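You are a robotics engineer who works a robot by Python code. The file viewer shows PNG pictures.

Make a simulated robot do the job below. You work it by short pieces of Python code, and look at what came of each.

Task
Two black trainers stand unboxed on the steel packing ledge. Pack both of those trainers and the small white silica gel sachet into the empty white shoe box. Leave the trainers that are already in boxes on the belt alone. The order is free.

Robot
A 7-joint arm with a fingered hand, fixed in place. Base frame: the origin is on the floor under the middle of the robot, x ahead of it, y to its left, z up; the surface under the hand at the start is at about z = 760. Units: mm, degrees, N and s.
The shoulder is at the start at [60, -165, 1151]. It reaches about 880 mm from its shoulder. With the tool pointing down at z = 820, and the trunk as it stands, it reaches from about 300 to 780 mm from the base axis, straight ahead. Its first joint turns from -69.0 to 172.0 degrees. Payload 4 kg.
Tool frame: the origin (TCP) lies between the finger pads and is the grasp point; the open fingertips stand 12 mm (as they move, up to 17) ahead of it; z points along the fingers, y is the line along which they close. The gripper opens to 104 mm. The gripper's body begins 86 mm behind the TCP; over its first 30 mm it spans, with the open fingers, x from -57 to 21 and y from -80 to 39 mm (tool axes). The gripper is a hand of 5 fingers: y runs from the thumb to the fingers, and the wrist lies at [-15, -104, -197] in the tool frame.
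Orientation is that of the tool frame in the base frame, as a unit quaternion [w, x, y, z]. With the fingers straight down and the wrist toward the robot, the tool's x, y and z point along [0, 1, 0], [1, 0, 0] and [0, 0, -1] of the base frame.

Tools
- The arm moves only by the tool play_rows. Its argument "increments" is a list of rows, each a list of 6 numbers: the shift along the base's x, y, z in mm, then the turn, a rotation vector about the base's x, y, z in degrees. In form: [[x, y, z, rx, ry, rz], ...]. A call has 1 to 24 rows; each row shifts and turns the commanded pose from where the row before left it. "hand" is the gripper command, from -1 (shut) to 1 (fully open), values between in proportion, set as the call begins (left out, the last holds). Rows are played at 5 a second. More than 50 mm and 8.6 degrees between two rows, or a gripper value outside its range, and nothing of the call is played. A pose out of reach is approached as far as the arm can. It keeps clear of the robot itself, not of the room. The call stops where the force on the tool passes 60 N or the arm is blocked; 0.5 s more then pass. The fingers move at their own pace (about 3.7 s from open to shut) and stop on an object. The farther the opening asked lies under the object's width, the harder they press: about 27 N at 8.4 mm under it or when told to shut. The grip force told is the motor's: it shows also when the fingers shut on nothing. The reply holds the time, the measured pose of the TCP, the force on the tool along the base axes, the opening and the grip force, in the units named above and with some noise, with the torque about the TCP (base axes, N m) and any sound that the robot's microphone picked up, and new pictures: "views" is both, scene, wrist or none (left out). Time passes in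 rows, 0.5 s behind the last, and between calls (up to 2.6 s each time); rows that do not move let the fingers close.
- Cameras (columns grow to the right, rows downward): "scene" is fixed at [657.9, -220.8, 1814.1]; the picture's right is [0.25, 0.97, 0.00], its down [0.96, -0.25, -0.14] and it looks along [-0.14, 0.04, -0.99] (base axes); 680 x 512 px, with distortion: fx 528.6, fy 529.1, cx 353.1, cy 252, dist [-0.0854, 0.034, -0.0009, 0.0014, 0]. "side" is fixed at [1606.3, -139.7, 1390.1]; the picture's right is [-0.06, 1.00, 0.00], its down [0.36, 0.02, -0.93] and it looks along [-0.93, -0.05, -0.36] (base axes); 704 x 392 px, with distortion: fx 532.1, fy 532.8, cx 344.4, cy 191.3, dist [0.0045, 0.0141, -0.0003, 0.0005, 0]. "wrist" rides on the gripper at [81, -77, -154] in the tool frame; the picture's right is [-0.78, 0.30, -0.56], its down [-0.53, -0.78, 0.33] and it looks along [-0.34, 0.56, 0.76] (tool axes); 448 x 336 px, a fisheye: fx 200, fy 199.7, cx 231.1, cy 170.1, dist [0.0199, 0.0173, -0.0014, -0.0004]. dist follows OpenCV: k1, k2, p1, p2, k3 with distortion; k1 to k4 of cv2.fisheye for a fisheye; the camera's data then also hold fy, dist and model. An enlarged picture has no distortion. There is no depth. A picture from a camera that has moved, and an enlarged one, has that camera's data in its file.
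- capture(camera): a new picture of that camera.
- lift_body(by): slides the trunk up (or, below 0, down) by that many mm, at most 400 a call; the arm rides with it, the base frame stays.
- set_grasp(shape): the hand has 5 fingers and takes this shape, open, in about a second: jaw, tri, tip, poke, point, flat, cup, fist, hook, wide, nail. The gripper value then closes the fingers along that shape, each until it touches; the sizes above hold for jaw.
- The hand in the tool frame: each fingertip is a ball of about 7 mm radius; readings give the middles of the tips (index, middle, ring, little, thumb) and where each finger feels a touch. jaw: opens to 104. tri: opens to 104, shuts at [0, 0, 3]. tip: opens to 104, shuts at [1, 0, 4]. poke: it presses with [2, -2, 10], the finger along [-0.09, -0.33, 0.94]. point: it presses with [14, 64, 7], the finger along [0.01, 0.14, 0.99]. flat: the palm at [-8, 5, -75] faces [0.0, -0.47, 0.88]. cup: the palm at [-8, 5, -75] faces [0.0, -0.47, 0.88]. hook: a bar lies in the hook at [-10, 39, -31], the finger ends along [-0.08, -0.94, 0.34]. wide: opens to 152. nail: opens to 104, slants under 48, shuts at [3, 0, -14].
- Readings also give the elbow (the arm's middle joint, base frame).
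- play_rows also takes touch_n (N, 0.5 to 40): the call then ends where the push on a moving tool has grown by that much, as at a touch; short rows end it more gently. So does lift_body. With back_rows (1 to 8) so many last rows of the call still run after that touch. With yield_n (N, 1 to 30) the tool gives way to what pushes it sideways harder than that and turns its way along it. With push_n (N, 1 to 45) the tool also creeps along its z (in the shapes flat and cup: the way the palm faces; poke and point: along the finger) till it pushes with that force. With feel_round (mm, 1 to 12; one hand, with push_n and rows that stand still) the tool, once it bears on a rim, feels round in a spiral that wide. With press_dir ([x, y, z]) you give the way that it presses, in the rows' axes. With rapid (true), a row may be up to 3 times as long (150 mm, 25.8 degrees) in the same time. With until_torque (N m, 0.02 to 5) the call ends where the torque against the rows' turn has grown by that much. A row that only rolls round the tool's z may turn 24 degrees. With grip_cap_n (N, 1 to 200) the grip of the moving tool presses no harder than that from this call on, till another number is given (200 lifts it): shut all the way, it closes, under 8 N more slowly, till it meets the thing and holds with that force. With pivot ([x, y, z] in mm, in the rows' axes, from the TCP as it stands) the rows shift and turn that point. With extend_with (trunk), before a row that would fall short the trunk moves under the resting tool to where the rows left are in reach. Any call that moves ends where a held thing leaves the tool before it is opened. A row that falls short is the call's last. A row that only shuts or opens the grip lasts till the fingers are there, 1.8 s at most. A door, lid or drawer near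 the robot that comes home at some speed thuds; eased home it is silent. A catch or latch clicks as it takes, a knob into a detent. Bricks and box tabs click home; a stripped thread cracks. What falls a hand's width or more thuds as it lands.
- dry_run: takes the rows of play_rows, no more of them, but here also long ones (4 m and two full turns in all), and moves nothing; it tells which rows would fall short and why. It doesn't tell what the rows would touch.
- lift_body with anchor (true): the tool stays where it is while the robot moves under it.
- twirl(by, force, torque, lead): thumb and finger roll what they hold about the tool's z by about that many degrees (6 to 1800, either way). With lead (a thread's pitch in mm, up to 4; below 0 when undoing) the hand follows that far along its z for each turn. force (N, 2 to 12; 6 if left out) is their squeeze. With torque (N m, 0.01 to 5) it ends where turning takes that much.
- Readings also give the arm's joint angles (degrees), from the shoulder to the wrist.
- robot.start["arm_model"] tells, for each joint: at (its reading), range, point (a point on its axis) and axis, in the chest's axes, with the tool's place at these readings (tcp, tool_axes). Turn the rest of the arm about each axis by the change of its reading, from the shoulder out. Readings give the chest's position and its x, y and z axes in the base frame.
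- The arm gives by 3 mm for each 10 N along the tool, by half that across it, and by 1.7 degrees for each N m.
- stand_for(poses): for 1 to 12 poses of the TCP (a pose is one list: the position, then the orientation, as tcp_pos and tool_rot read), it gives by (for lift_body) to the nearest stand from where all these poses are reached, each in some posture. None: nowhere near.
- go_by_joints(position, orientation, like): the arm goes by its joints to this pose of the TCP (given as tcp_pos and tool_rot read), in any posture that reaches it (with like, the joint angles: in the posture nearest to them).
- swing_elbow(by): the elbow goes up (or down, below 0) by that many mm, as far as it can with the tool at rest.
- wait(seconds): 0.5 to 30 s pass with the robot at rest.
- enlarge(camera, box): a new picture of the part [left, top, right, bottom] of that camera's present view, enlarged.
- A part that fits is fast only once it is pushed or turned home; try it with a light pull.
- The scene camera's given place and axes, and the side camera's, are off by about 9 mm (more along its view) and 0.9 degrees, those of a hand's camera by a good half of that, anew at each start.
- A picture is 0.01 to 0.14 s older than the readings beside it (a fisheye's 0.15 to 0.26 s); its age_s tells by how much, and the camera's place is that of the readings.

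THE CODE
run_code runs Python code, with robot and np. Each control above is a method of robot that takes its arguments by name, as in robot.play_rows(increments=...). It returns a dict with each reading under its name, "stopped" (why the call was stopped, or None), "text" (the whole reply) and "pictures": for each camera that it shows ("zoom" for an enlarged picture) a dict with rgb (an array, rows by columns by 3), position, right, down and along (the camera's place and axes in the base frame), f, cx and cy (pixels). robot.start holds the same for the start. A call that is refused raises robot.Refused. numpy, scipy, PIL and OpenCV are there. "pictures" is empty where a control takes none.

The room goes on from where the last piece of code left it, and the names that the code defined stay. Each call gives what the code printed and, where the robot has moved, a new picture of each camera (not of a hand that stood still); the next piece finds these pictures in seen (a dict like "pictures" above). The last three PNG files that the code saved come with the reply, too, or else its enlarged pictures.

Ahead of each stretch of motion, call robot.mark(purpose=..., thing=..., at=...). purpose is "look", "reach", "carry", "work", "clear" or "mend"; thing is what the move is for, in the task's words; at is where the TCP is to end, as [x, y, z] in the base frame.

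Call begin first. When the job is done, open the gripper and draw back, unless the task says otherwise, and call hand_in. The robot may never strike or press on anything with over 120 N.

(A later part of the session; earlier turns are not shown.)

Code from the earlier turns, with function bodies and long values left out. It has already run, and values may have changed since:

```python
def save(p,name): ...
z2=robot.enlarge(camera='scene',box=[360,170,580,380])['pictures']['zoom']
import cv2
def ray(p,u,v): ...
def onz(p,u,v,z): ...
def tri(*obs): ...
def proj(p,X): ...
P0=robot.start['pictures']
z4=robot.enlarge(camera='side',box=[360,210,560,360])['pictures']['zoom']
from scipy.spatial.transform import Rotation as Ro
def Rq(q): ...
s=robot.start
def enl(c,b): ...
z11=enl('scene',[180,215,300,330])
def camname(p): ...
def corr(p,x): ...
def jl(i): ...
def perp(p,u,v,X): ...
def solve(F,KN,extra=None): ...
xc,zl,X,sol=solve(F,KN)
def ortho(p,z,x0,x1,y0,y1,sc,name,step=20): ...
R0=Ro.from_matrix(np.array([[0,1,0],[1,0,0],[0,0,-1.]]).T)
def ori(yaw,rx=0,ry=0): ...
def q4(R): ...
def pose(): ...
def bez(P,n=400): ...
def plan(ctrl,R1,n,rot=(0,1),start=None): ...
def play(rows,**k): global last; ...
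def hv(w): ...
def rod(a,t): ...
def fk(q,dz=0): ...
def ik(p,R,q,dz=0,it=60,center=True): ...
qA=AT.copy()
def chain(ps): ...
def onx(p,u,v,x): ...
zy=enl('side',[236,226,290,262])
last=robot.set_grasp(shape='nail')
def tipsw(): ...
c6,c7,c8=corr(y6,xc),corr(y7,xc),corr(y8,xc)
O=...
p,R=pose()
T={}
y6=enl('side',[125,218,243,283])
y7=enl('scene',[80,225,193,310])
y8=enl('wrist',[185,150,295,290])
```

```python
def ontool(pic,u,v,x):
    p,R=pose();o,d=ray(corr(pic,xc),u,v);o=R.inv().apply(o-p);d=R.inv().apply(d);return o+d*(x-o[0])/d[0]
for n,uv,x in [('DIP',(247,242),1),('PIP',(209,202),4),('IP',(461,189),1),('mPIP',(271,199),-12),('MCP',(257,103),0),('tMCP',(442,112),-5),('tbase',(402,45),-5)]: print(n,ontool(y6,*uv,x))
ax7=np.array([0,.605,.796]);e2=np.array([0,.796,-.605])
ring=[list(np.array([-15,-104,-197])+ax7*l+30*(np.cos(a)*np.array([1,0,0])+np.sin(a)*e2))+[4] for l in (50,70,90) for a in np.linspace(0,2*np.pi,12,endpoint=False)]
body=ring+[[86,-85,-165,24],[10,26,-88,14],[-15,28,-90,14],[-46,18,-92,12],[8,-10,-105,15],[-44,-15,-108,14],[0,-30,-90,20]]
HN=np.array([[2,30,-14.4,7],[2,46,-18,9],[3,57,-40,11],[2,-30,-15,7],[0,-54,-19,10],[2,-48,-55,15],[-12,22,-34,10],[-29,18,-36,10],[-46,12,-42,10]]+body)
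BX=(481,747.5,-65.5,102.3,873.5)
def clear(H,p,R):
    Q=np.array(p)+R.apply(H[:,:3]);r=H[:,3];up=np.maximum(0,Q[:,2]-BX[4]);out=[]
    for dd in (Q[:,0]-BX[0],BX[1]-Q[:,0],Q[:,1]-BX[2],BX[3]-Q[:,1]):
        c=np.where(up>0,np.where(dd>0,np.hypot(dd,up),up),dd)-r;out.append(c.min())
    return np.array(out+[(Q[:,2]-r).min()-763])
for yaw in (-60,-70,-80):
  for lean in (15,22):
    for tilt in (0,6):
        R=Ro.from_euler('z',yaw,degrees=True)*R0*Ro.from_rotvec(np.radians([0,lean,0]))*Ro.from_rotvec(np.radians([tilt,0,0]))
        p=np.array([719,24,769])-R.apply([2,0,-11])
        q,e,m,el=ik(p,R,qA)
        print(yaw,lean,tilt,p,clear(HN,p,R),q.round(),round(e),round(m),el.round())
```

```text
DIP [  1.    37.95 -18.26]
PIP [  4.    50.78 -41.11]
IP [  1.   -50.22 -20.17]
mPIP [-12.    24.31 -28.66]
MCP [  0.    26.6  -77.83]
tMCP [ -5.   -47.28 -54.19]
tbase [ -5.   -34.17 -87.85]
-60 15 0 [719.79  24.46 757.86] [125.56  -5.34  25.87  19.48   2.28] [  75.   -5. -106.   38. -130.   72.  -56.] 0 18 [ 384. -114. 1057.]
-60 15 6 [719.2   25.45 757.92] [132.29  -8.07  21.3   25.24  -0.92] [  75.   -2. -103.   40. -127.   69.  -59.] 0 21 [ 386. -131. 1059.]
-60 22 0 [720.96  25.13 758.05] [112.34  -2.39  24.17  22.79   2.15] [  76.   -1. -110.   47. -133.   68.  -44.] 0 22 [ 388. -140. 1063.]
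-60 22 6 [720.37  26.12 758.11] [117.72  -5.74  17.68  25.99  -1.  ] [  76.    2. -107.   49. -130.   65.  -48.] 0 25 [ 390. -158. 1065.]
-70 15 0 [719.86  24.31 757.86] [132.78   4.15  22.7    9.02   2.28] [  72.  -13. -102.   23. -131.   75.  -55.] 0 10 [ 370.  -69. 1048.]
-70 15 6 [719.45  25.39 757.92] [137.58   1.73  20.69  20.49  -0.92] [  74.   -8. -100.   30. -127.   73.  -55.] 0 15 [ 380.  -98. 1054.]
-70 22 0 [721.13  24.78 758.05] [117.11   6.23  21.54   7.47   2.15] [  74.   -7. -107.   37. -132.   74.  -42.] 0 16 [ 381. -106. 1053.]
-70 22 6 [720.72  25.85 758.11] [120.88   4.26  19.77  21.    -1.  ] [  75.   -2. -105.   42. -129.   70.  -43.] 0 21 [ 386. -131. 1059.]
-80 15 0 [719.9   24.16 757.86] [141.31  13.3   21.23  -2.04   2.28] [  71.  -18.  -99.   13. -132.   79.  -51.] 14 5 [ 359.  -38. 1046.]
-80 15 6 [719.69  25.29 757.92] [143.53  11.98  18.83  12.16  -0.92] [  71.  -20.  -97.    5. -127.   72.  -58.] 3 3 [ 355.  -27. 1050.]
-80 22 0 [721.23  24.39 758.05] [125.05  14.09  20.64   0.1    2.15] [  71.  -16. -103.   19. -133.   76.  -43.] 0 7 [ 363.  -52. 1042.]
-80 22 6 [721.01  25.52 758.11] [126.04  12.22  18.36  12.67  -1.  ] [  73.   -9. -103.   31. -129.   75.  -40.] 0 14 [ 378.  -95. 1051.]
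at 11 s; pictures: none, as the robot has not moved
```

```python
def ori2(yaw,lean=0,tilt=0): return Ro.from_euler('z',yaw,degrees=True)*R0*Ro.from_rotvec(np.radians([0,lean,0]))*Ro.from_rotvec(np.radians([tilt,0,0]))
RS=ori2(-72,22,4)
p,R=pose()
lift=[[0,0,8,0,0,0]]*3
rows,pts=plan([[443,-612,980],[470,-540,960],[660,-150,950],[705,20,980],[710,22,880]],RS,21,rot=(.12,.9),start=(p+[0,0,24],R)) if False else (None,None)
def plan2(ctrl,R1,n,rot=(0,1),start=None,v0=0.,v1=0.,ramp=.2):
    p0,Ra=start or pose()
    C=bez([p0]+list(ctrl));L=np.r_[0,np.cumsum(np.linalg.norm(np.diff(C,axis=0),axis=1))]
    t=(np.arange(n)+.5)/n;v=np.minimum(1,np.minimum(v0+t/ramp,v1+(1-t)/ramp));u=np.r_[0,np.cumsum(v)];u/=u[-1]
    pts=np.stack([np.interp(u*L[-1],L,C[:,i]) for i in range(3)],1)
    w=np.clip((u-rot[0])/(rot[1]-rot[0]),0,1)
    rv=np.degrees((R1*Ra.inv()).as_rotvec())
    rows=np.c_[np.diff(pts,axis=0),np.diff(w)[:,None]*rv]
    print('len',L[-1].round(),'max step',np.linalg.norm(rows[:,:3],axis=1).max().round(1),np.linalg.norm(rows[:,3:],axis=1).max().round(1))
    return rows.round(3).tolist(),pts
rows,pts=plan2([[445,-610,950],[490,-520,950],[660,-150,930],[700,10,950],[710,22,880]],RS,24,rot=(.12,.9),start=(p+[0,0,24],R),v0=.1)
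print(pts)
print(robot.dry_run(increments=chain([(p+[0,0,24],R),(pts[6],R),(pts[12],ori2(-65,11,2)),(pts[20],RS),(pts[-1],RS),([718,25,820],RS),([720,25,752],RS)]))['text'])
```

```text
len 792.0 max step 40.3 1.7
[[ 443.3  -611.9   776.1 ]
 [ 443.42 -611.72  784.32]
 [ 443.98 -610.75  800.89]
 [ 445.86 -607.12  825.54]
 [ 451.26 -596.21  856.5 ]
 [ 462.81 -572.05  886.21]
 [ 477.74 -540.09  905.41]
 [ 493.75 -505.14  917.29]
 [ 510.01 -469.1   924.86]
 [ 526.25 -432.58  929.79]
 [ 542.38 -395.83  933.  ]
 [ 558.37 -358.92  935.01]
 [ 574.18 -321.9   936.12]
 [ 589.81 -284.78  936.53]
 [ 605.25 -247.59  936.35]
 [ 620.48 -210.31  935.61]
 [ 635.47 -172.96  934.28]
 [ 650.21 -135.54  932.25]
 [ 664.66  -98.07  929.25]
 [ 678.74  -60.62  924.66]
 [ 691.5   -25.83  917.53]
 [ 700.9     0.1   907.62]
 [ 706.77   15.57  894.97]
 [ 709.36   21.07  884.04]
 [ 710.     22.    880.  ]]
every row is in reach
fingertips at the last pose, as now bent (base frame): [[724.0, 0.0, 764.0], [691.0, 15.0, 800.0], [674.0, 13.0, 800.0], [662.0, 9.0, 801.0], [708.0, 46.0, 767.0]]
at 11 s; pictures: scene, wrist, side
```

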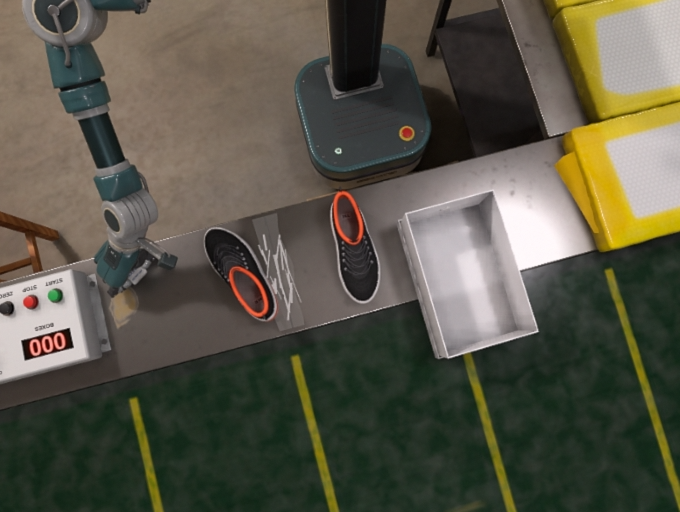

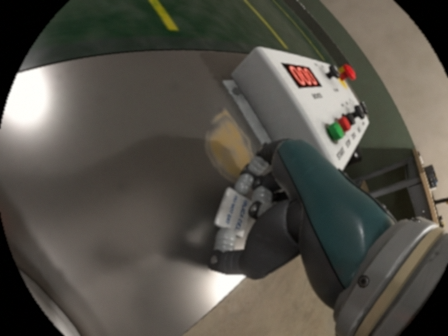

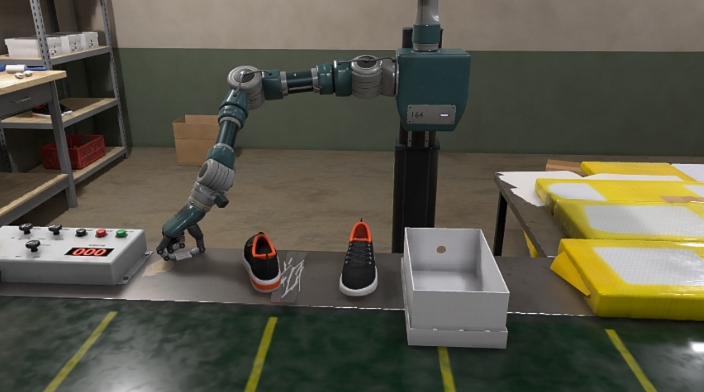

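```python
robot.mark(purpose='carry',thing='silica gel sachet',at=[719,25,758])
play([[0,0,8,0,0,0]]*3)
assert last['stopped'] is None and last['grip_width']>31
rows,pts=plan2([[445,-610,950],[490,-520,950],[660,-150,930],[700,10,950],[710,22,880]],RS,24,rot=(.12,.9),v0=.1)
t=robot.dry_run(increments=rows)['text'];print(t);assert t.startswith('every')
play(rows)
tw=tipsw();print(tw)
y6=enl('side',[390,200,540,320]);y7=enl('scene',[420,250,570,375]);y8=enl('wrist',[100,60,340,300])
print(proj(corr(y6,xc),tw[[0,4]]),proj(corr(y7,xc),tw[[0,4]]),proj(corr(y8,xc),tw[[0,4]]))
save(y6,'a.png');save(y7,'b.png');save(y8,'c.png')
```

```text
time_s: 12.0
tcp_pos: [442.2, -610.1, 775.7]
tool_rot: [-0.002, 0.96, 0.279, 0.003]
force: [-0.1, 0.4, 0.0]
ft_torque: [0.04, 0.0, 0.01]
grip_width: 32.6
grasp_force: 4.9
shape: nail
fingertips: [[2.0, 22.3, -13.5], [-9.0, -2.7, -57.4], [-25.0, -4.5, -64.6], [-36.3, -5.8, -69.0], [2.3, -24.8, -14.9]]
touch: [[2.4, 17.7, -10.9], -, -, -, [0.5, -20.3, -11.6]]
joint angles: [62.0, 87.0, -91.5, 86.3, -133.1, 46.9, -96.3]
elbow: [92.1, -500.9, 1133.6]
joints allow a turn about the tool's z of: [110.0, -30.0]
trunk travel left (down, up): [-646.0, 264.0]
chest position: [0.9, -4.2, 1151.9]
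chest axes: [[1.0, 0.0, -0.0013], [0.0, 1.0, 0.0045], [0.0013, -0.0045, 1.0]]
len 792.0 max step 40.3 1.7
every row is in reach
fingertips at the last pose, as now bent (base frame): [[715.0, -3.0, 892.0], [682.0, 10.0, 929.0], [665.0, 6.0, 930.0], [653.0, 3.0, 930.0], [699.0, 42.0, 896.0]]
time_s: 17.0
tcp_pos: [711.0, 20.5, 878.7]
tool_rot: [-0.064, 0.968, 0.159, 0.183]
force: [-0.3, 0.1, 0.5]
ft_torque: [0.03, 0.0, -0.01]
grip_width: 32.6
grasp_force: 5.5
shape: nail
fingertips: [[2.0, 22.3, -13.5], [-9.0, -2.7, -57.4], [-25.0, -4.5, -64.6], [-36.3, -5.8, -69.0], [2.3, -24.8, -14.9]]
touch: [[0.9, 17.7, -9.7], -, -, -, [0.2, -19.9, -7.4]]
joint angles: [78.9, 4.2, -86.3, 59.4, -139.8, 92.1, -45.8]
elbow: [394.7, -169.8, 1088.5]
joints allow a turn about the tool's z of: [40.0, -170.0]
trunk travel left (down, up): [-646.0, 264.0]
chest position: [3.9, -1.2, 1150.8]
chest axes: [[1.0, 0.0, -0.0035], [0.0, 1.0, 0.0009], [0.0035, -0.0009, 1.0]]
[[715.64  -2.38 890.47]
 [682.99  10.03 928.59]
 [665.87   5.86 929.37]
 [654.     3.07 929.29]
 [699.84  41.78 894.97]]
[[294.35 238.54]
 [368.71 220.08]] [[270.08 322.85]
 [359.46 260.38]] [[267.05 221.42]
 [246.44 287.  ]]
at 17 s; pictures: scene, wrist, side, a.png, b.png, c.png
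```

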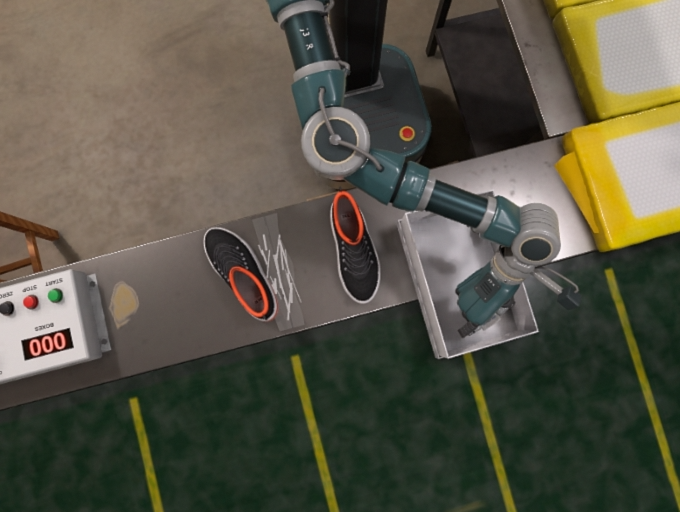

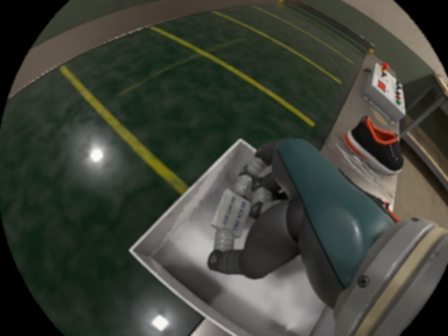

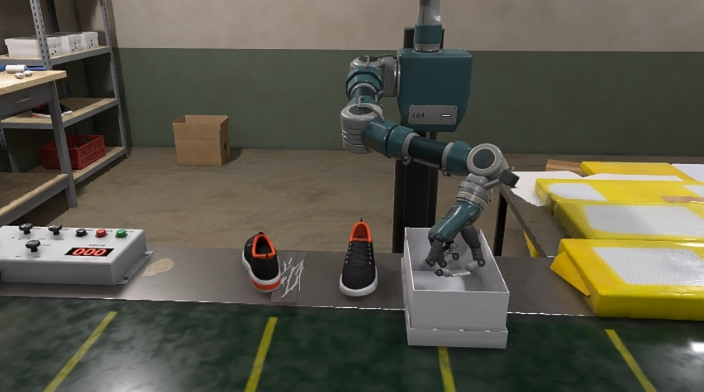

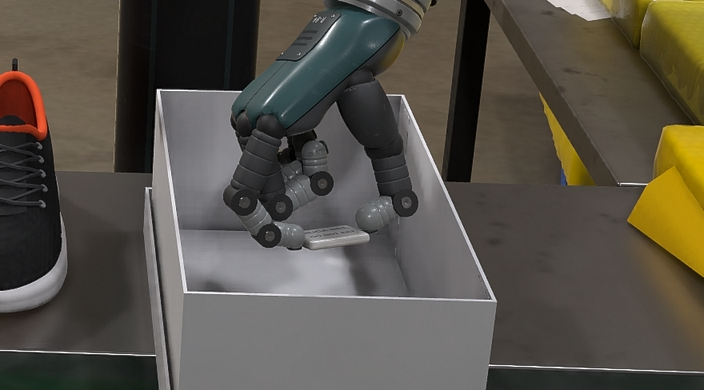

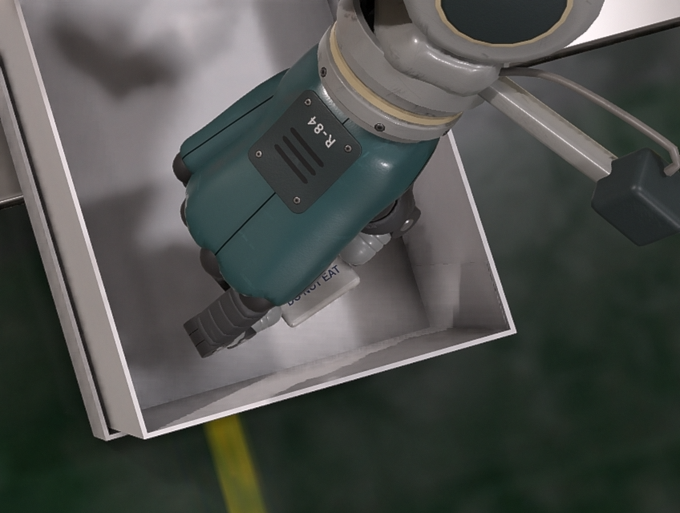

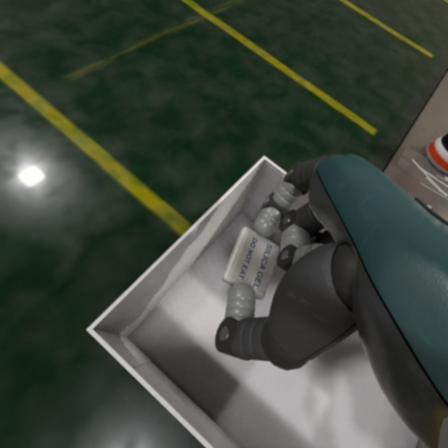

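```python
c6,c7,c8=corr(y6,xc),corr(y7,xc),corr(y8,xc)
print('sachet corner y-',tri((c6,309,245),(c7,292,328)),'y+',tri((c6,369,236),(c7,360,280)))
print('PIP disc',tri((c6,243,202),(c7,222,351)),'IP disc',tri((c6,406,203),(c7,407,225)),'thumb',tri((c6,368,218),(c7,355,252)))
print('box',tri((c6,496,301),(c7,515,332)),tri((c6,184,292),(c7,143,438)))
print('wrist sees box corners',onz(c8,87,329,873.5),onz(c8,264,155,873.5))
p,R=pose()
print(clear(HN,[716,25,761],R))
```

```text
sachet corner y- (array([720.3,   5.9, 889.3]), [0.5, 0.5]) y+ (array([708.3,  41. , 889.3]), [0.0, 0.0])
PIP disc (array([720. , -32.3, 915.6]), [1.1, 1.1]) IP disc (array([690.4,  64.2, 901.6]), [0.1, 0.1]) thumb (array([696. ,  41.6, 894.1]), [0.4, 0.4])
box (array([748.6, 105. , 873.1]), [0.2, 0.2]) (array([749.9, -66.7, 874. ]), [0.1, 0.1])
wrist sees box corners [753.25 111.43 873.5 ] [755.07 -58.99 873.5 ]
[116.18  11.51  19.42  18.59   3.1 ]
at 17 s; pictures: none, as the robot has not moved
```

```python
robot.mark(purpose='carry',thing='silica gel sachet',at=[726,25,759])
rows,pts=plan2([[716,22,820],[726,25,772]],RS,7,ramp=.3)
t=robot.dry_run(increments=rows+[[0,0,-4,0,0,0]]*5)['text'];print(t);assert t.startswith('every')
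play(rows)
assert np.linalg.norm(last['force'])<2.5
play([[0,0,-3,0,0,0]]*6,touch_n=2)
y7=enl('scene',[420,250,570,375]);y8=enl('wrist',[150,130,310,290])
save(y7,'b.png');save(y8,'c.png')
```

```text
len 108.0 max step 22.0 0.0
every row is in reach
fingertips at the last pose, as now bent (base frame): [[730.0, 1.0, 765.0], [697.0, 15.0, 803.0], [680.0, 11.0, 803.0], [668.0, 7.0, 803.0], [714.0, 46.0, 769.0]]
time_s: 19.5
tcp_pos: [724.8, 26.0, 774.4]
tool_rot: [-0.064, 0.968, 0.159, 0.183]
force: [0.8, 0.2, 0.2]
ft_torque: [0.02, 0.01, 0.02]
grip_width: 32.6
grasp_force: 5.5
shape: nail
fingertips: [[2.0, 22.3, -13.5], [-9.0, -2.7, -57.4], [-25.0, -4.5, -64.6], [-36.3, -5.8, -69.0], [2.3, -24.8, -14.9]]
touch: [[0.6, 17.9, -10.3], -, -, -, [-0.1, -20.1, -8.0]]
joint angles: [71.0, -3.0, -90.9, 41.9, -143.1, 78.4, -45.5]
elbow: [378.6, -127.0, 1043.2]
joints allow a turn about the tool's z of: [20.0, -70.0]
trunk travel left (down, up): [-646.0, 264.0]
chest position: [3.8, -1.1, 1150.8]
chest axes: [[1.0, 0.0, -0.0034], [0.0, 1.0, 0.0009], [0.0034, -0.0009, 1.0]]
time_s: 21.1
tcp_pos: [724.4, 26.1, 762.9]
tool_rot: [-0.064, 0.968, 0.159, 0.182]
force: [-0.3, 0.5, -0.6]
ft_torque: [-0.01, 0.03, 0.03]
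grip_width: 32.4
grasp_force: 5.1
shape: nail
fingertips: [[2.0, 22.3, -13.5], [-9.0, -2.7, -57.4], [-25.0, -4.5, -64.6], [-36.3, -5.8, -69.0], [2.3, -24.8, -14.9]]
touch: [[0.6, 17.9, -10.1], -, -, -, [-1.1, -19.9, -8.1]]
joint angles: [70.2, -4.2, -91.3, 39.2, -143.3, 76.7, -45.7]
elbow: [376.7, -120.7, 1034.4]
joints allow a turn about the tool's z of: [10.0, -70.0]
trunk travel left (down, up): [-646.0, 264.0]
chest position: [3.7, -1.0, 1150.8]
chest axes: [[1.0, 0.0, -0.0034], [0.0, 1.0, 0.0008], [0.0034, -0.0008, 1.0]]
stopped in row 5: the force on the tool changed by as much as was asked; the commanded pose now lies on the row's line, as far along as the tool got
at 21 s; pictures: scene, wrist, side, b.png, c.png
```

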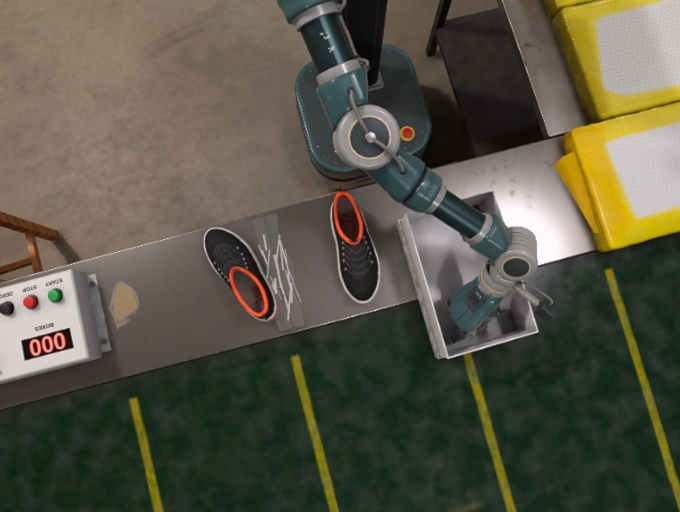

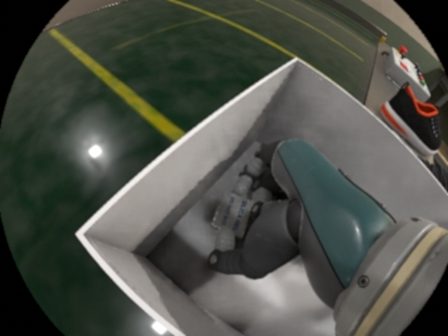

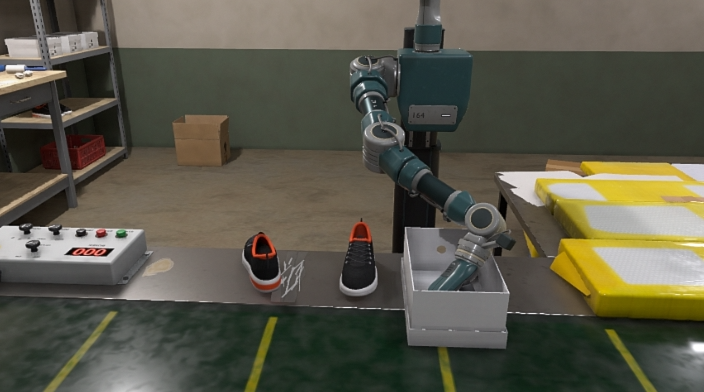

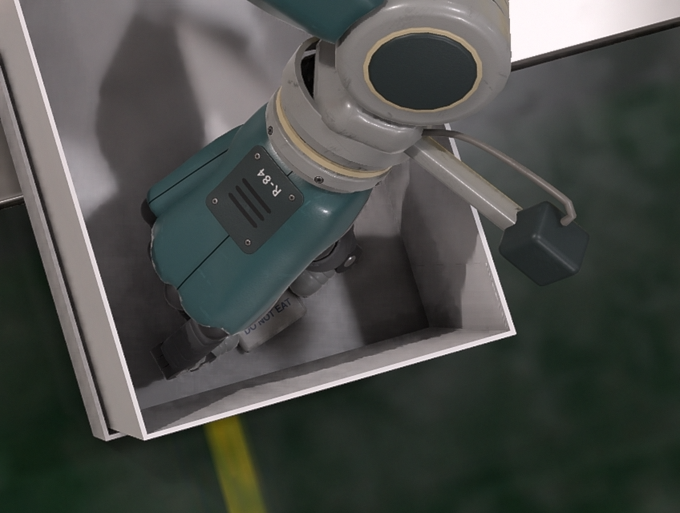

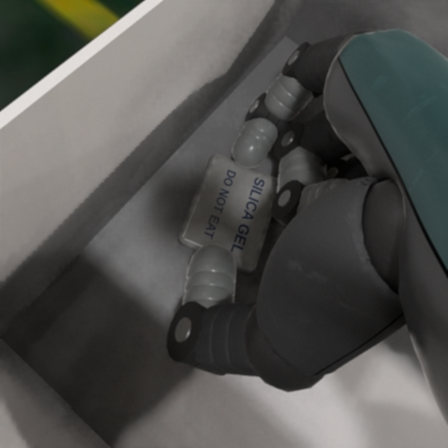

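```python
robot.mark(purpose='clear',thing='silica gel sachet',at=[700,15,920])
play([[0]*6],hand=hv(48))
y7=enl('scene',[420,250,570,375]);y8=enl('wrist',[150,130,310,290])
S,D=corr(P0['scene'],xc),corr(P0['side'],xc)
print(tri((S,134,398),(D,113,312)),tri((S,295,355),(D,273,317.5)),tri((S,609,269),(D,610,329.5)))
print('ledge edge',onz(corr(z2,xc),460,245,759),onz(corr(z4,xc),476,267,759))
y9=enl('side',[380,270,540,360])
save(y9,'a.png');save(y7,'b.png');save(y8,'c.png')
```

```text
time_s: 22.6
tcp_pos: [724.3, 26.3, 763.4]
tool_rot: [-0.063, 0.968, 0.159, 0.183]
force: [-0.7, 0.0, 1.5]
mean force: [-0.04, 0.07, 0.71]
ft_torque: [-0.01, -0.01, -0.01]
grip_width: 47.4
grasp_force: 0.2
shape: nail
fingertips: [[1.0, 33.1, -13.9], [-9.1, -4.4, -47.2], [-24.6, -7.2, -55.6], [-35.9, -9.0, -63.3], [0.4, -32.4, -14.0]]
touch: [[-3.6, 30.3, -6.5], -, -, -, -]
joint angles: [70.2, -4.2, -91.3, 39.1, -143.3, 76.7, -45.7]
elbow: [376.7, -120.7, 1034.4]
joints allow a turn about the tool's z of: [10.0, -70.0]
trunk travel left (down, up): [-646.0, 264.0]
chest position: [3.5, -0.9, 1150.8]
chest axes: [[1.0, 0.0001, -0.0032], [-0.0001, 1.0, 0.0007], [0.0032, -0.0007, 1.0]]
(array([ 678.3, -675.3,  757.3]), [2.2, 2.2]) (array([ 676.8, -341.2,  755.3]), [1.6, 1.6]) (array([678.2, 329.2, 753.9]), [0.2, 0.2])
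ledge edge [632.87 146.31 759.  ] [638.26 139.3  759.  ]
at 23 s; pictures: scene, wrist, side, a.png, b.png, c.png
```

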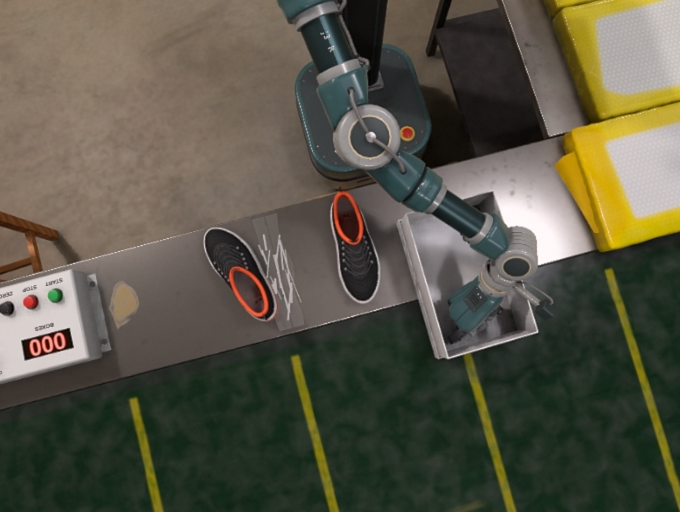

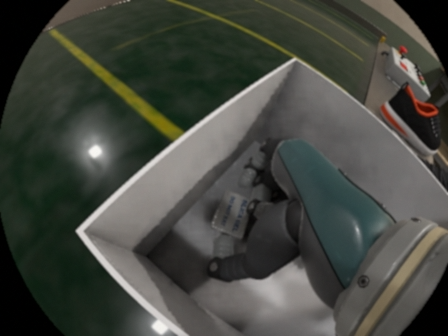

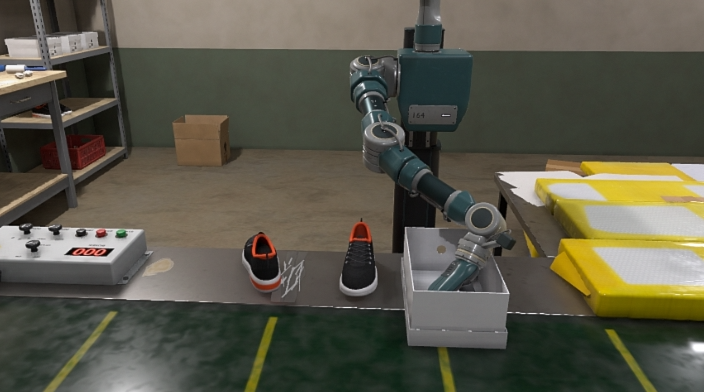

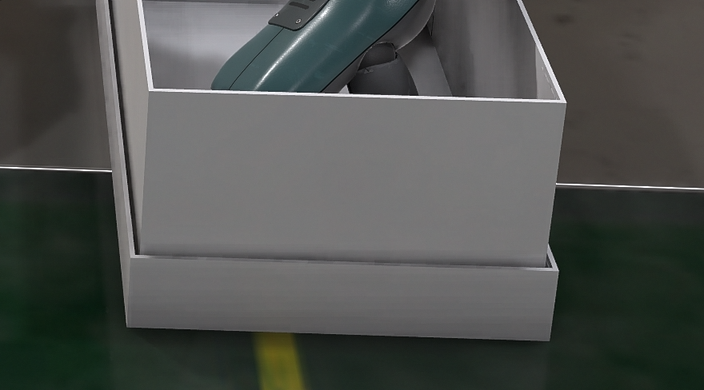

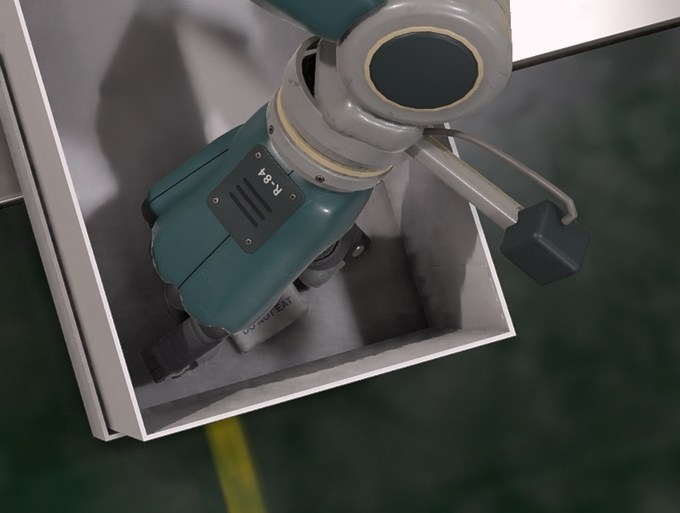

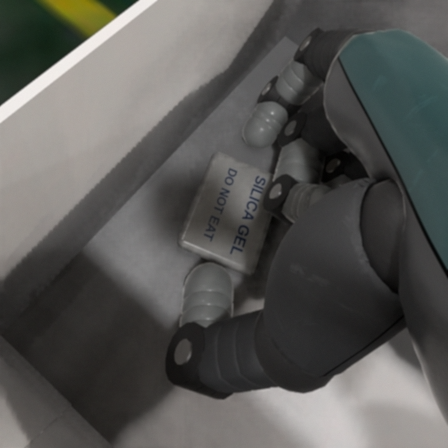

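```python
robot.mark(purpose='clear',thing='silica gel sachet',at=[690,8,915])
rows,pts=plan2([[722,26,810],[705,22,870],[690,8,915]],ori2(-71,14,2),7,rot=(.5,1),ramp=.3)
t=robot.dry_run(increments=rows)['text'];print(t);assert t.startswith('every')
play(rows)
aR=np.radians(19.2);fR=np.array([-np.cos(aR),-np.sin(aR),0]);lR=np.array([-np.sin(aR),np.cos(aR),0]);OR=np.array([599.2,-363.4,0])
def shR(s_,t_,z_): return OR+s_*fR+t_*lR+[0,0,z_]
robot.mark(purpose='reach',thing='right black trainer',at=shR(68,-24,817).round(1).tolist())
last=robot.set_grasp(shape='jaw')
h=shR(68,-24,880);print(h)
rows,pts=plan2([[650,-100,945],h+[10,30,75],h],ori(-70.8),15)
t=robot.dry_run(increments=rows)['text'];print(t);assert t.startswith('every')
play(rows,hand=hv(26),grip_cap_n=200)
tw=tipsw();print(tw)
y6=enl('side',[190,185,340,300]);y7=enl('scene',[160,210,310,335]);y8=enl('wrist',[130,110,330,310])
print(proj(corr(y6,xc),tw),proj(corr(y7,xc),tw),proj(corr(y8,xc),tw))
save(y6,'a.png');save(y7,'b.png');save(y8,'c.png')
```

```text
len 157.0 max step 32.1 3.3
every row is in reach
fingertips at the last pose, as now bent (base frame): [[700.0, -26.0, 928.0], [671.0, 2.0, 959.0], [654.0, -1.0, 964.0], [641.0, -3.0, 968.0], [678.0, 35.0, 930.0]]
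time_s: 24.5
tcp_pos: [690.1, 6.9, 914.4]
tool_rot: [-0.035, 0.978, 0.165, 0.118]
force: [-0.4, -0.2, 0.0]
ft_torque: [-0.01, 0.03, -0.01]
grip_width: 47.4
grasp_force: 0.0
shape: nail
fingertips: [[0.8, 32.0, -13.8], [-9.0, -2.4, -47.6], [-24.8, -6.9, -55.0], [-36.4, -9.0, -62.4], [0.4, -32.4, -14.0]]
joint angles: [83.9, 4.8, -87.3, 60.7, -132.6, 99.9, -51.5]
elbow: [396.5, -173.8, 1119.2]
joints allow a turn about the tool's z of: [40.0, -110.0]
trunk travel left (down, up): [-646.0, 264.0]
chest position: [3.8, -1.2, 1150.8]
chest axes: [[1.0, 0.0, -0.0035], [0.0, 1.0, 0.0009], [0.0035, -0.0009, 1.0]]
[ 542.88 -408.43  880.  ]
len 458.0 max step 38.1 1.2
every row is in reach
fingertips at the last pose, as now bent (base frame): [[567.0, -459.0, 876.0], [550.0, -461.0, 876.0], [534.0, -465.0, 878.0], [518.0, -467.0, 894.0], [524.0, -352.0, 878.0]]
time_s: 29.2
tcp_pos: [541.8, -410.8, 880.8]
tool_rot: [-0.002, 0.986, 0.169, -0.001]
force: [-0.1, 0.2, 0.7]
ft_torque: [-0.02, 0.01, -0.01]
grip_width: 25.7
grasp_force: 0.0
shape: jaw
fingertips: [[6.8, 20.0, 4.5], [-11.3, 20.6, 3.7], [-27.2, 21.1, 0.6], [-43.5, 21.4, -11.9], [0.3, -21.5, 2.6]]
joint angles: [83.3, 66.1, -93.1, 98.6, -130.0, 91.0, -74.1]
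elbow: [214.0, -467.5, 1131.0]
joints allow a turn about the tool's z of: [270.0, -80.0]
trunk travel left (down, up): [-646.0, 264.0]
chest position: [2.3, -4.0, 1148.4]
chest axes: [[1.0, 0.0, -0.0023], [0.0, 1.0, 0.0037], [0.0023, -0.0037, 1.0]]
[[ 554.86 -427.38  876.21]
 [ 538.   -433.97  877.03]
 [ 523.18 -439.75  880.14]
 [ 507.94 -445.51  892.66]
 [ 534.92 -390.42  878.29]]
[[273.99 177.39]
 [270.02 164.8 ]
 [266.38 150.71]
 [261.99 123.8 ]
 [336.84 162.55]] [[297.73 384.37]
 [274.04 351.04]
 [251.9  321.4 ]
 [223.7  288.76]
 [368.28 318.45]] [[221.1  160.65]
 [245.86 174.85]
 [269.06 185.93]
 [303.1  194.5 ]
 [208.1  233.49]]
at 29 s; pictures: scene, wrist, side, a.png, b.png, c.png
```

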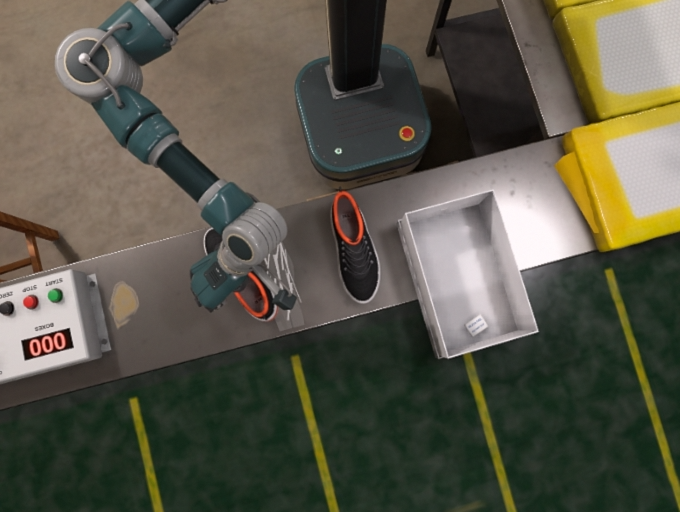

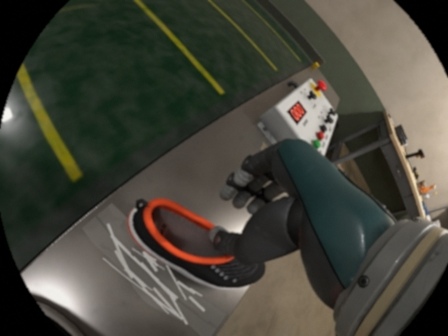

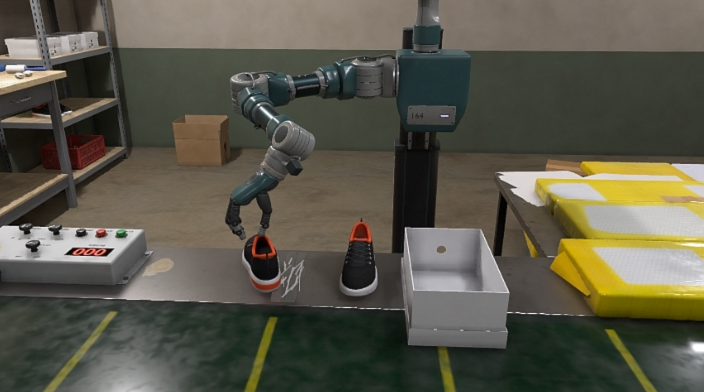

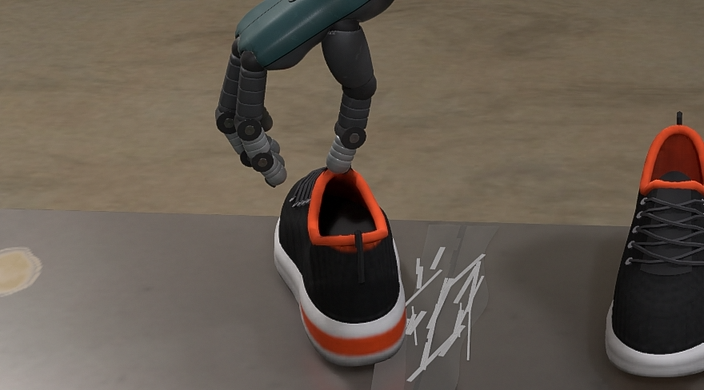

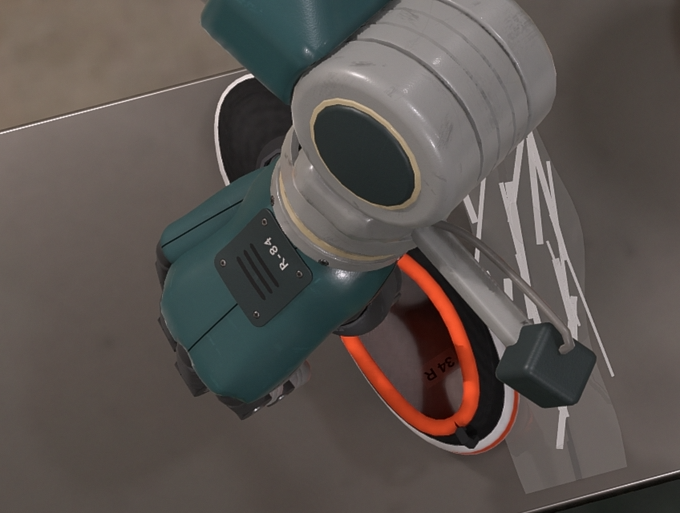

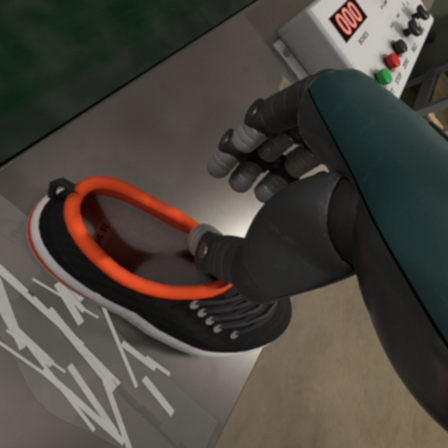

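```python
c6,c7,c8=corr(y6,xc),corr(y7,xc),corr(y8,xc)
p,R=pose()
for n,o in {'idx':[(c6,275,174),(c7,298,373),(c8,220,166)],'DIP':[(c6,262,160),(c7,288,392),(c8,227,139)],'PIP':[(c6,250,129),(c7,259,409),(c8,254,109)],'IP':[(c6,354,137),(c8,203,250)]}.items():
    a=tri(*o[:2]);print(n,a,R.inv().apply(a[0]-p),tri(*o))
for n,uv,x in [('th',(338,160),0),('IP',(354,137),7),('tMCP',(357,92),0),('MCP',(252,63),8)]: print(n,ontool(y6,*uv,x))
# screws known in tool frame from start
p0,Rs=np.array(s['tcp_pos']),Rq(s['tool_rot'])
SCR=Rs.inv().apply(np.array([X['scr1'],X['scr2']])-p0);print(SCR)
sw=p+R.apply(SCR);print(sw, onz(c7,222,262,sw[0,2]),onz(c7,256,313,sw[1,2]))
# collar fit
def orange(pic):
    a=pic['rgb'].astype(int);m=((a[...,0]>150)&(a[...,0]-a[...,1]>90)&(a[...,2]<90)).astype(np.uint8)
    return cv2.distanceTransform(m,cv2.DIST_L2,5)-cv2.distanceTransform(1-m,cv2.DIST_L2,5)
from scipy.ndimage import map_coordinates
V=[(corr(q,xc),orange(q)) for q in (z11,zy,y8)]
for s_ in (20,30,40,50,60,70,80,90,100):
    out=[]
    for sg in (-1,1):
        G=np.array([shR(s_,sg*t_,z_) for t_ in np.arange(8,30,.5) for z_ in np.arange(815,858,.5)])
        sc=[]
        for c,dm in V:
            uv=proj(c,G);d=map_coordinates(dm,[uv[:,1],uv[:,0]],order=1,mode='nearest');sc.append(np.minimum(3.5,d*np.linalg.norm(G-c['position'],axis=1)/c['f']))
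        k=np.argmax(sc[0]+sc[1]+.5*sc[2]);g=G[k];out+=[(g-OR)@lR,g[2]]+[x[k] for x in sc]
    print(s_,np.array(out))
y9=enl('scene',[390,180,550,370]);save(y9,'a.png')
```

```text
idx (array([ 550.2, -427. ,  876.2]), [0.9, 0.9]) [ 2.53 18.09  4.52] (array([ 551.4, -426.4,  875.9]), [1.6, 1.4, 2.1])
DIP (array([ 558.8, -431.2,  890. ]), [2.0, 2.0]) [ 9.22 24.86 -9.32] (array([ 561.2, -430.6,  890.5]), [2.2, 3.1, 2.8])
PIP (array([ 564.9, -437.3,  914.6]), [0.3, 0.3]) [ 12.91  32.54 -33.96] (array([ 567.1, -436.8,  914.9]), [0.7, 2.1, 2.4])
IP (array([ 539.5, -375.6,  898.3]), [1.7, 1.7]) [  9.53 -34.03 -17.37] (array([ 539.5, -375.6,  898.3]), [1.7, 1.7])
th [  0.   -22.34   1.04]
IP [  7.   -32.84 -17.13]
tMCP [  0.   -37.45 -45.39]
MCP [  8.    27.91 -76.57]
[[ -24.1    -3.51 -113.38]
 [   0.51   -3.4  -113.48]]
[[ 518.21 -415.92  994.23]
 [ 541.45 -407.83  994.29]] [ 513.99 -419.16  994.23] [ 536.75 -410.81  994.29]
20 [-12.   848.5    3.46   1.91   1.17  12.   848.     3.18   2.62  -2.2 ]
30 [-16.5  844.     3.33   1.83   1.42  17.   845.     2.93   3.39  -3.08]
40 [-19.5  839.     3.42   1.7    0.66  19.   840.     3.36   3.13  -1.14]
50 [-21.   834.5    3.31   2.09   0.85  20.5  834.5    3.43   2.97  -0.64]
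60 [-22.5  831.     3.32   3.29   1.18  21.5  830.     3.41   3.29   1.27]
70 [-22.5  828.5    3.07   3.21   2.87  21.5  831.     3.43   3.37   1.88]
80 [-22.   829.     3.07   3.39   1.87  21.   832.5    2.91   3.21   3.12]
90 [-21.5  824.     3.4    3.01  -4.65  18.5  838.5    3.04   2.78   3.44]
100 [-20.   818.5    3.5    3.5  -13.12  14.   847.5    3.08   2.7    2.32]
at 29 s; pictures: a.png
```

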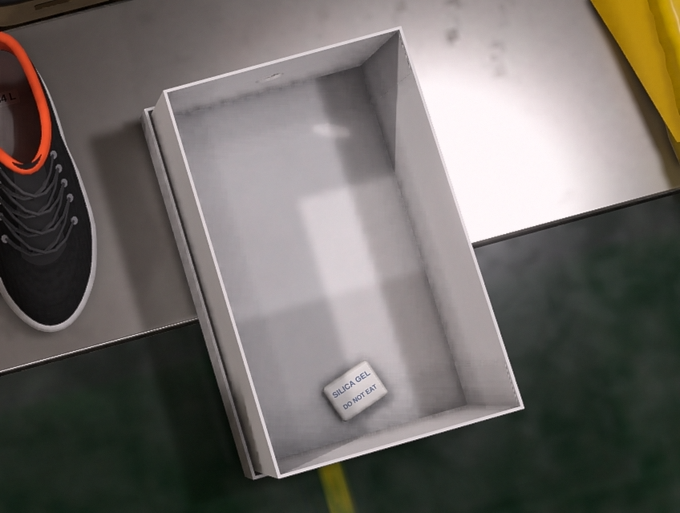

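```python
p,R=pose()
robot.mark(purpose='reach',thing='right black trainer',at=[544,-410,816])
g=np.array([544,-410,816.])
d=g-p
play([[d[0]*.5,d[1]*.5,-14,0,0,0],[d[0]*.5,d[1]*.5,-14,0,0,0],[0,0,-8,0,0,0]])
rem=816-last['tcp_pos'][2]
play([[0,0,rem/5,0,0,0]]*5,touch_n=4)
y6=enl('side',[200,205,320,300]);y8=enl('wrist',[120,120,320,320])
save(y6,'a.png');save(y8,'c.png')
```

```text
time_s: 30.2
tcp_pos: [543.9, -407.9, 844.6]
tool_rot: [-0.002, 0.986, 0.168, -0.001]
force: [0.6, -0.5, 0.1]
ft_torque: [0.02, 0.0, -0.02]
grip_width: 25.7
grasp_force: 0.1
shape: jaw
fingertips: [[6.8, 20.0, 4.5], [-11.3, 20.6, 3.7], [-27.2, 21.1, 0.6], [-43.5, 21.4, -11.9], [0.3, -21.5, 2.6]]
joint angles: [79.8, 64.5, -94.3, 96.5, -131.9, 87.5, -71.7]
elbow: [220.4, -462.8, 1119.5]
joints allow a turn about the tool's z of: [270.0, -80.0]
trunk travel left (down, up): [-646.0, 264.0]
chest position: [2.4, -4.0, 1148.4]
chest axes: [[1.0, 0.0, -0.0023], [0.0, 1.0, 0.0037], [0.0023, -0.0037, 1.0]]
time_s: 31.8
tcp_pos: [544.9, -407.4, 815.6]
tool_rot: [-0.003, 0.986, 0.169, -0.001]
force: [0.3, 1.0, 0.7]
ft_torque: [0.08, 0.0, -0.01]
grip_width: 25.7
grasp_force: 0.0
shape: jaw
fingertips: [[6.8, 20.0, 4.5], [-11.3, 20.6, 3.7], [-27.2, 21.1, 0.6], [-43.5, 21.4, -11.9], [0.3, -21.5, 2.6]]
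touch: [-, -, -, -, [0.0, -41.0, -28.5]]
joint angles: [76.9, 63.3, -95.2, 94.5, -133.5, 84.6, -69.8]
elbow: [227.0, -459.4, 1110.9]
joints allow a turn about the tool's z of: [160.0, -80.0]
trunk travel left (down, up): [-646.0, 264.0]
chest position: [2.4, -4.1, 1148.4]
chest axes: [[1.0, 0.0, -0.0023], [0.0001, 1.0, 0.0037], [0.0023, -0.0037, 1.0]]
at 32 s; pictures: scene, wrist, side, a.png, c.png
```

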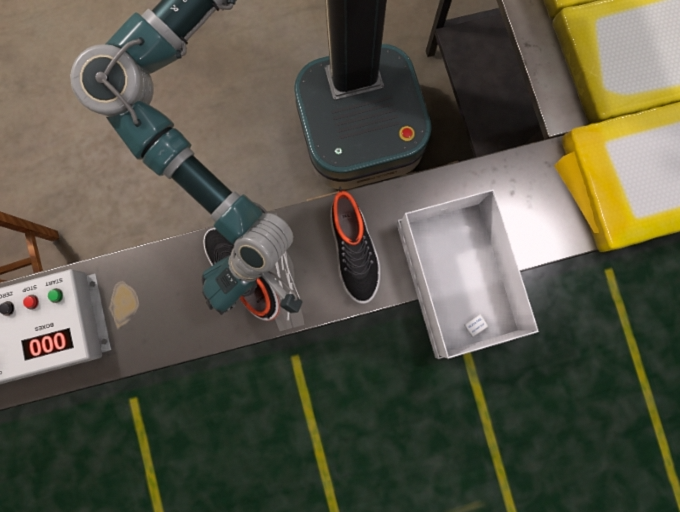

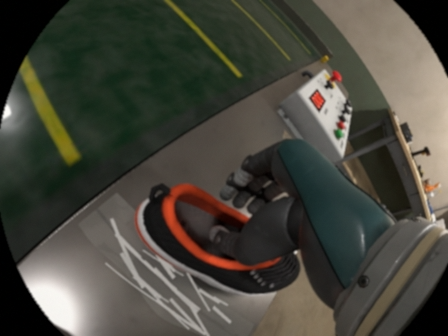

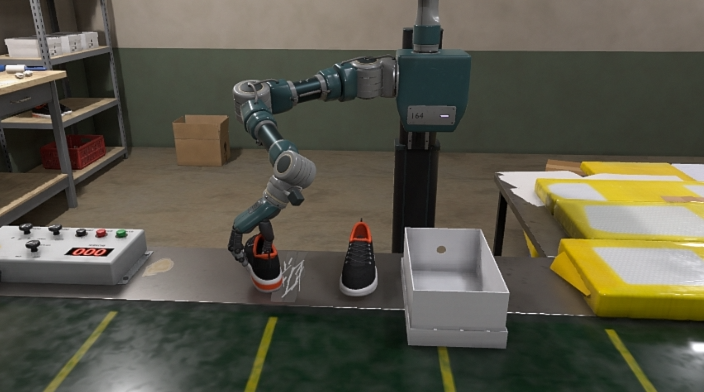

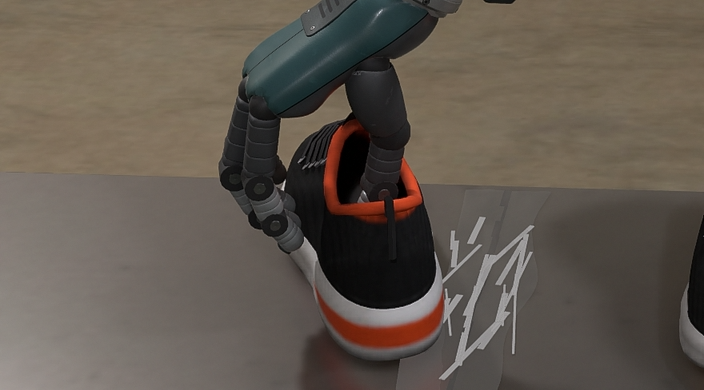

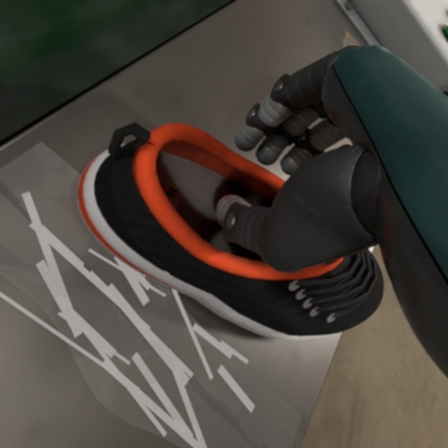

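```python
play([[0.3,-1,0,0,0,0]]+[[0]*6]*5,hand=-1)
y6=enl('side',[200,205,320,300]);y8=enl('wrist',[120,120,320,320]);y7=enl('scene',[160,210,310,335])
save(y6,'a.png');save(y7,'b.png');save(y8,'c.png')
```

```text
time_s: 33.5
tcp_pos: [545.8, -407.4, 815.4]
tool_rot: [-0.001, 0.986, 0.169, -0.001]
force: [0.7, 0.1, 1.0]
mean force: [0.04, -0.39, 0.41]
ft_torque: [-0.01, 0.0, -0.03]
grip_width: 1.5
grasp_force: 26.7
shape: jaw
fingertips: [[5.1, 7.7, 4.1], [-10.0, 7.6, 3.8], [-27.8, 7.1, -0.8], [-43.3, 4.5, -11.9], [1.0, -6.9, 2.2]]
touch: [[6.0, 4.0, 4.8], [-9.5, 2.3, 3.7], [-26.7, 0.6, 0.1], -, [1.6, -1.8, 1.7]]
joint angles: [76.8, 63.3, -95.3, 94.6, -133.7, 84.6, -69.6]
elbow: [225.4, -461.6, 1106.2]
joints allow a turn about the tool's z of: [160.0, -80.0]
trunk travel left (down, up): [-646.0, 264.0]
chest position: [2.5, -4.1, 1148.3]
chest axes: [[1.0, 0.0, -0.0024], [0.0, 1.0, 0.0037], [0.0024, -0.0037, 1.0]]
at 33 s; pictures: scene, wrist, side, a.png, b.png, c.png
```

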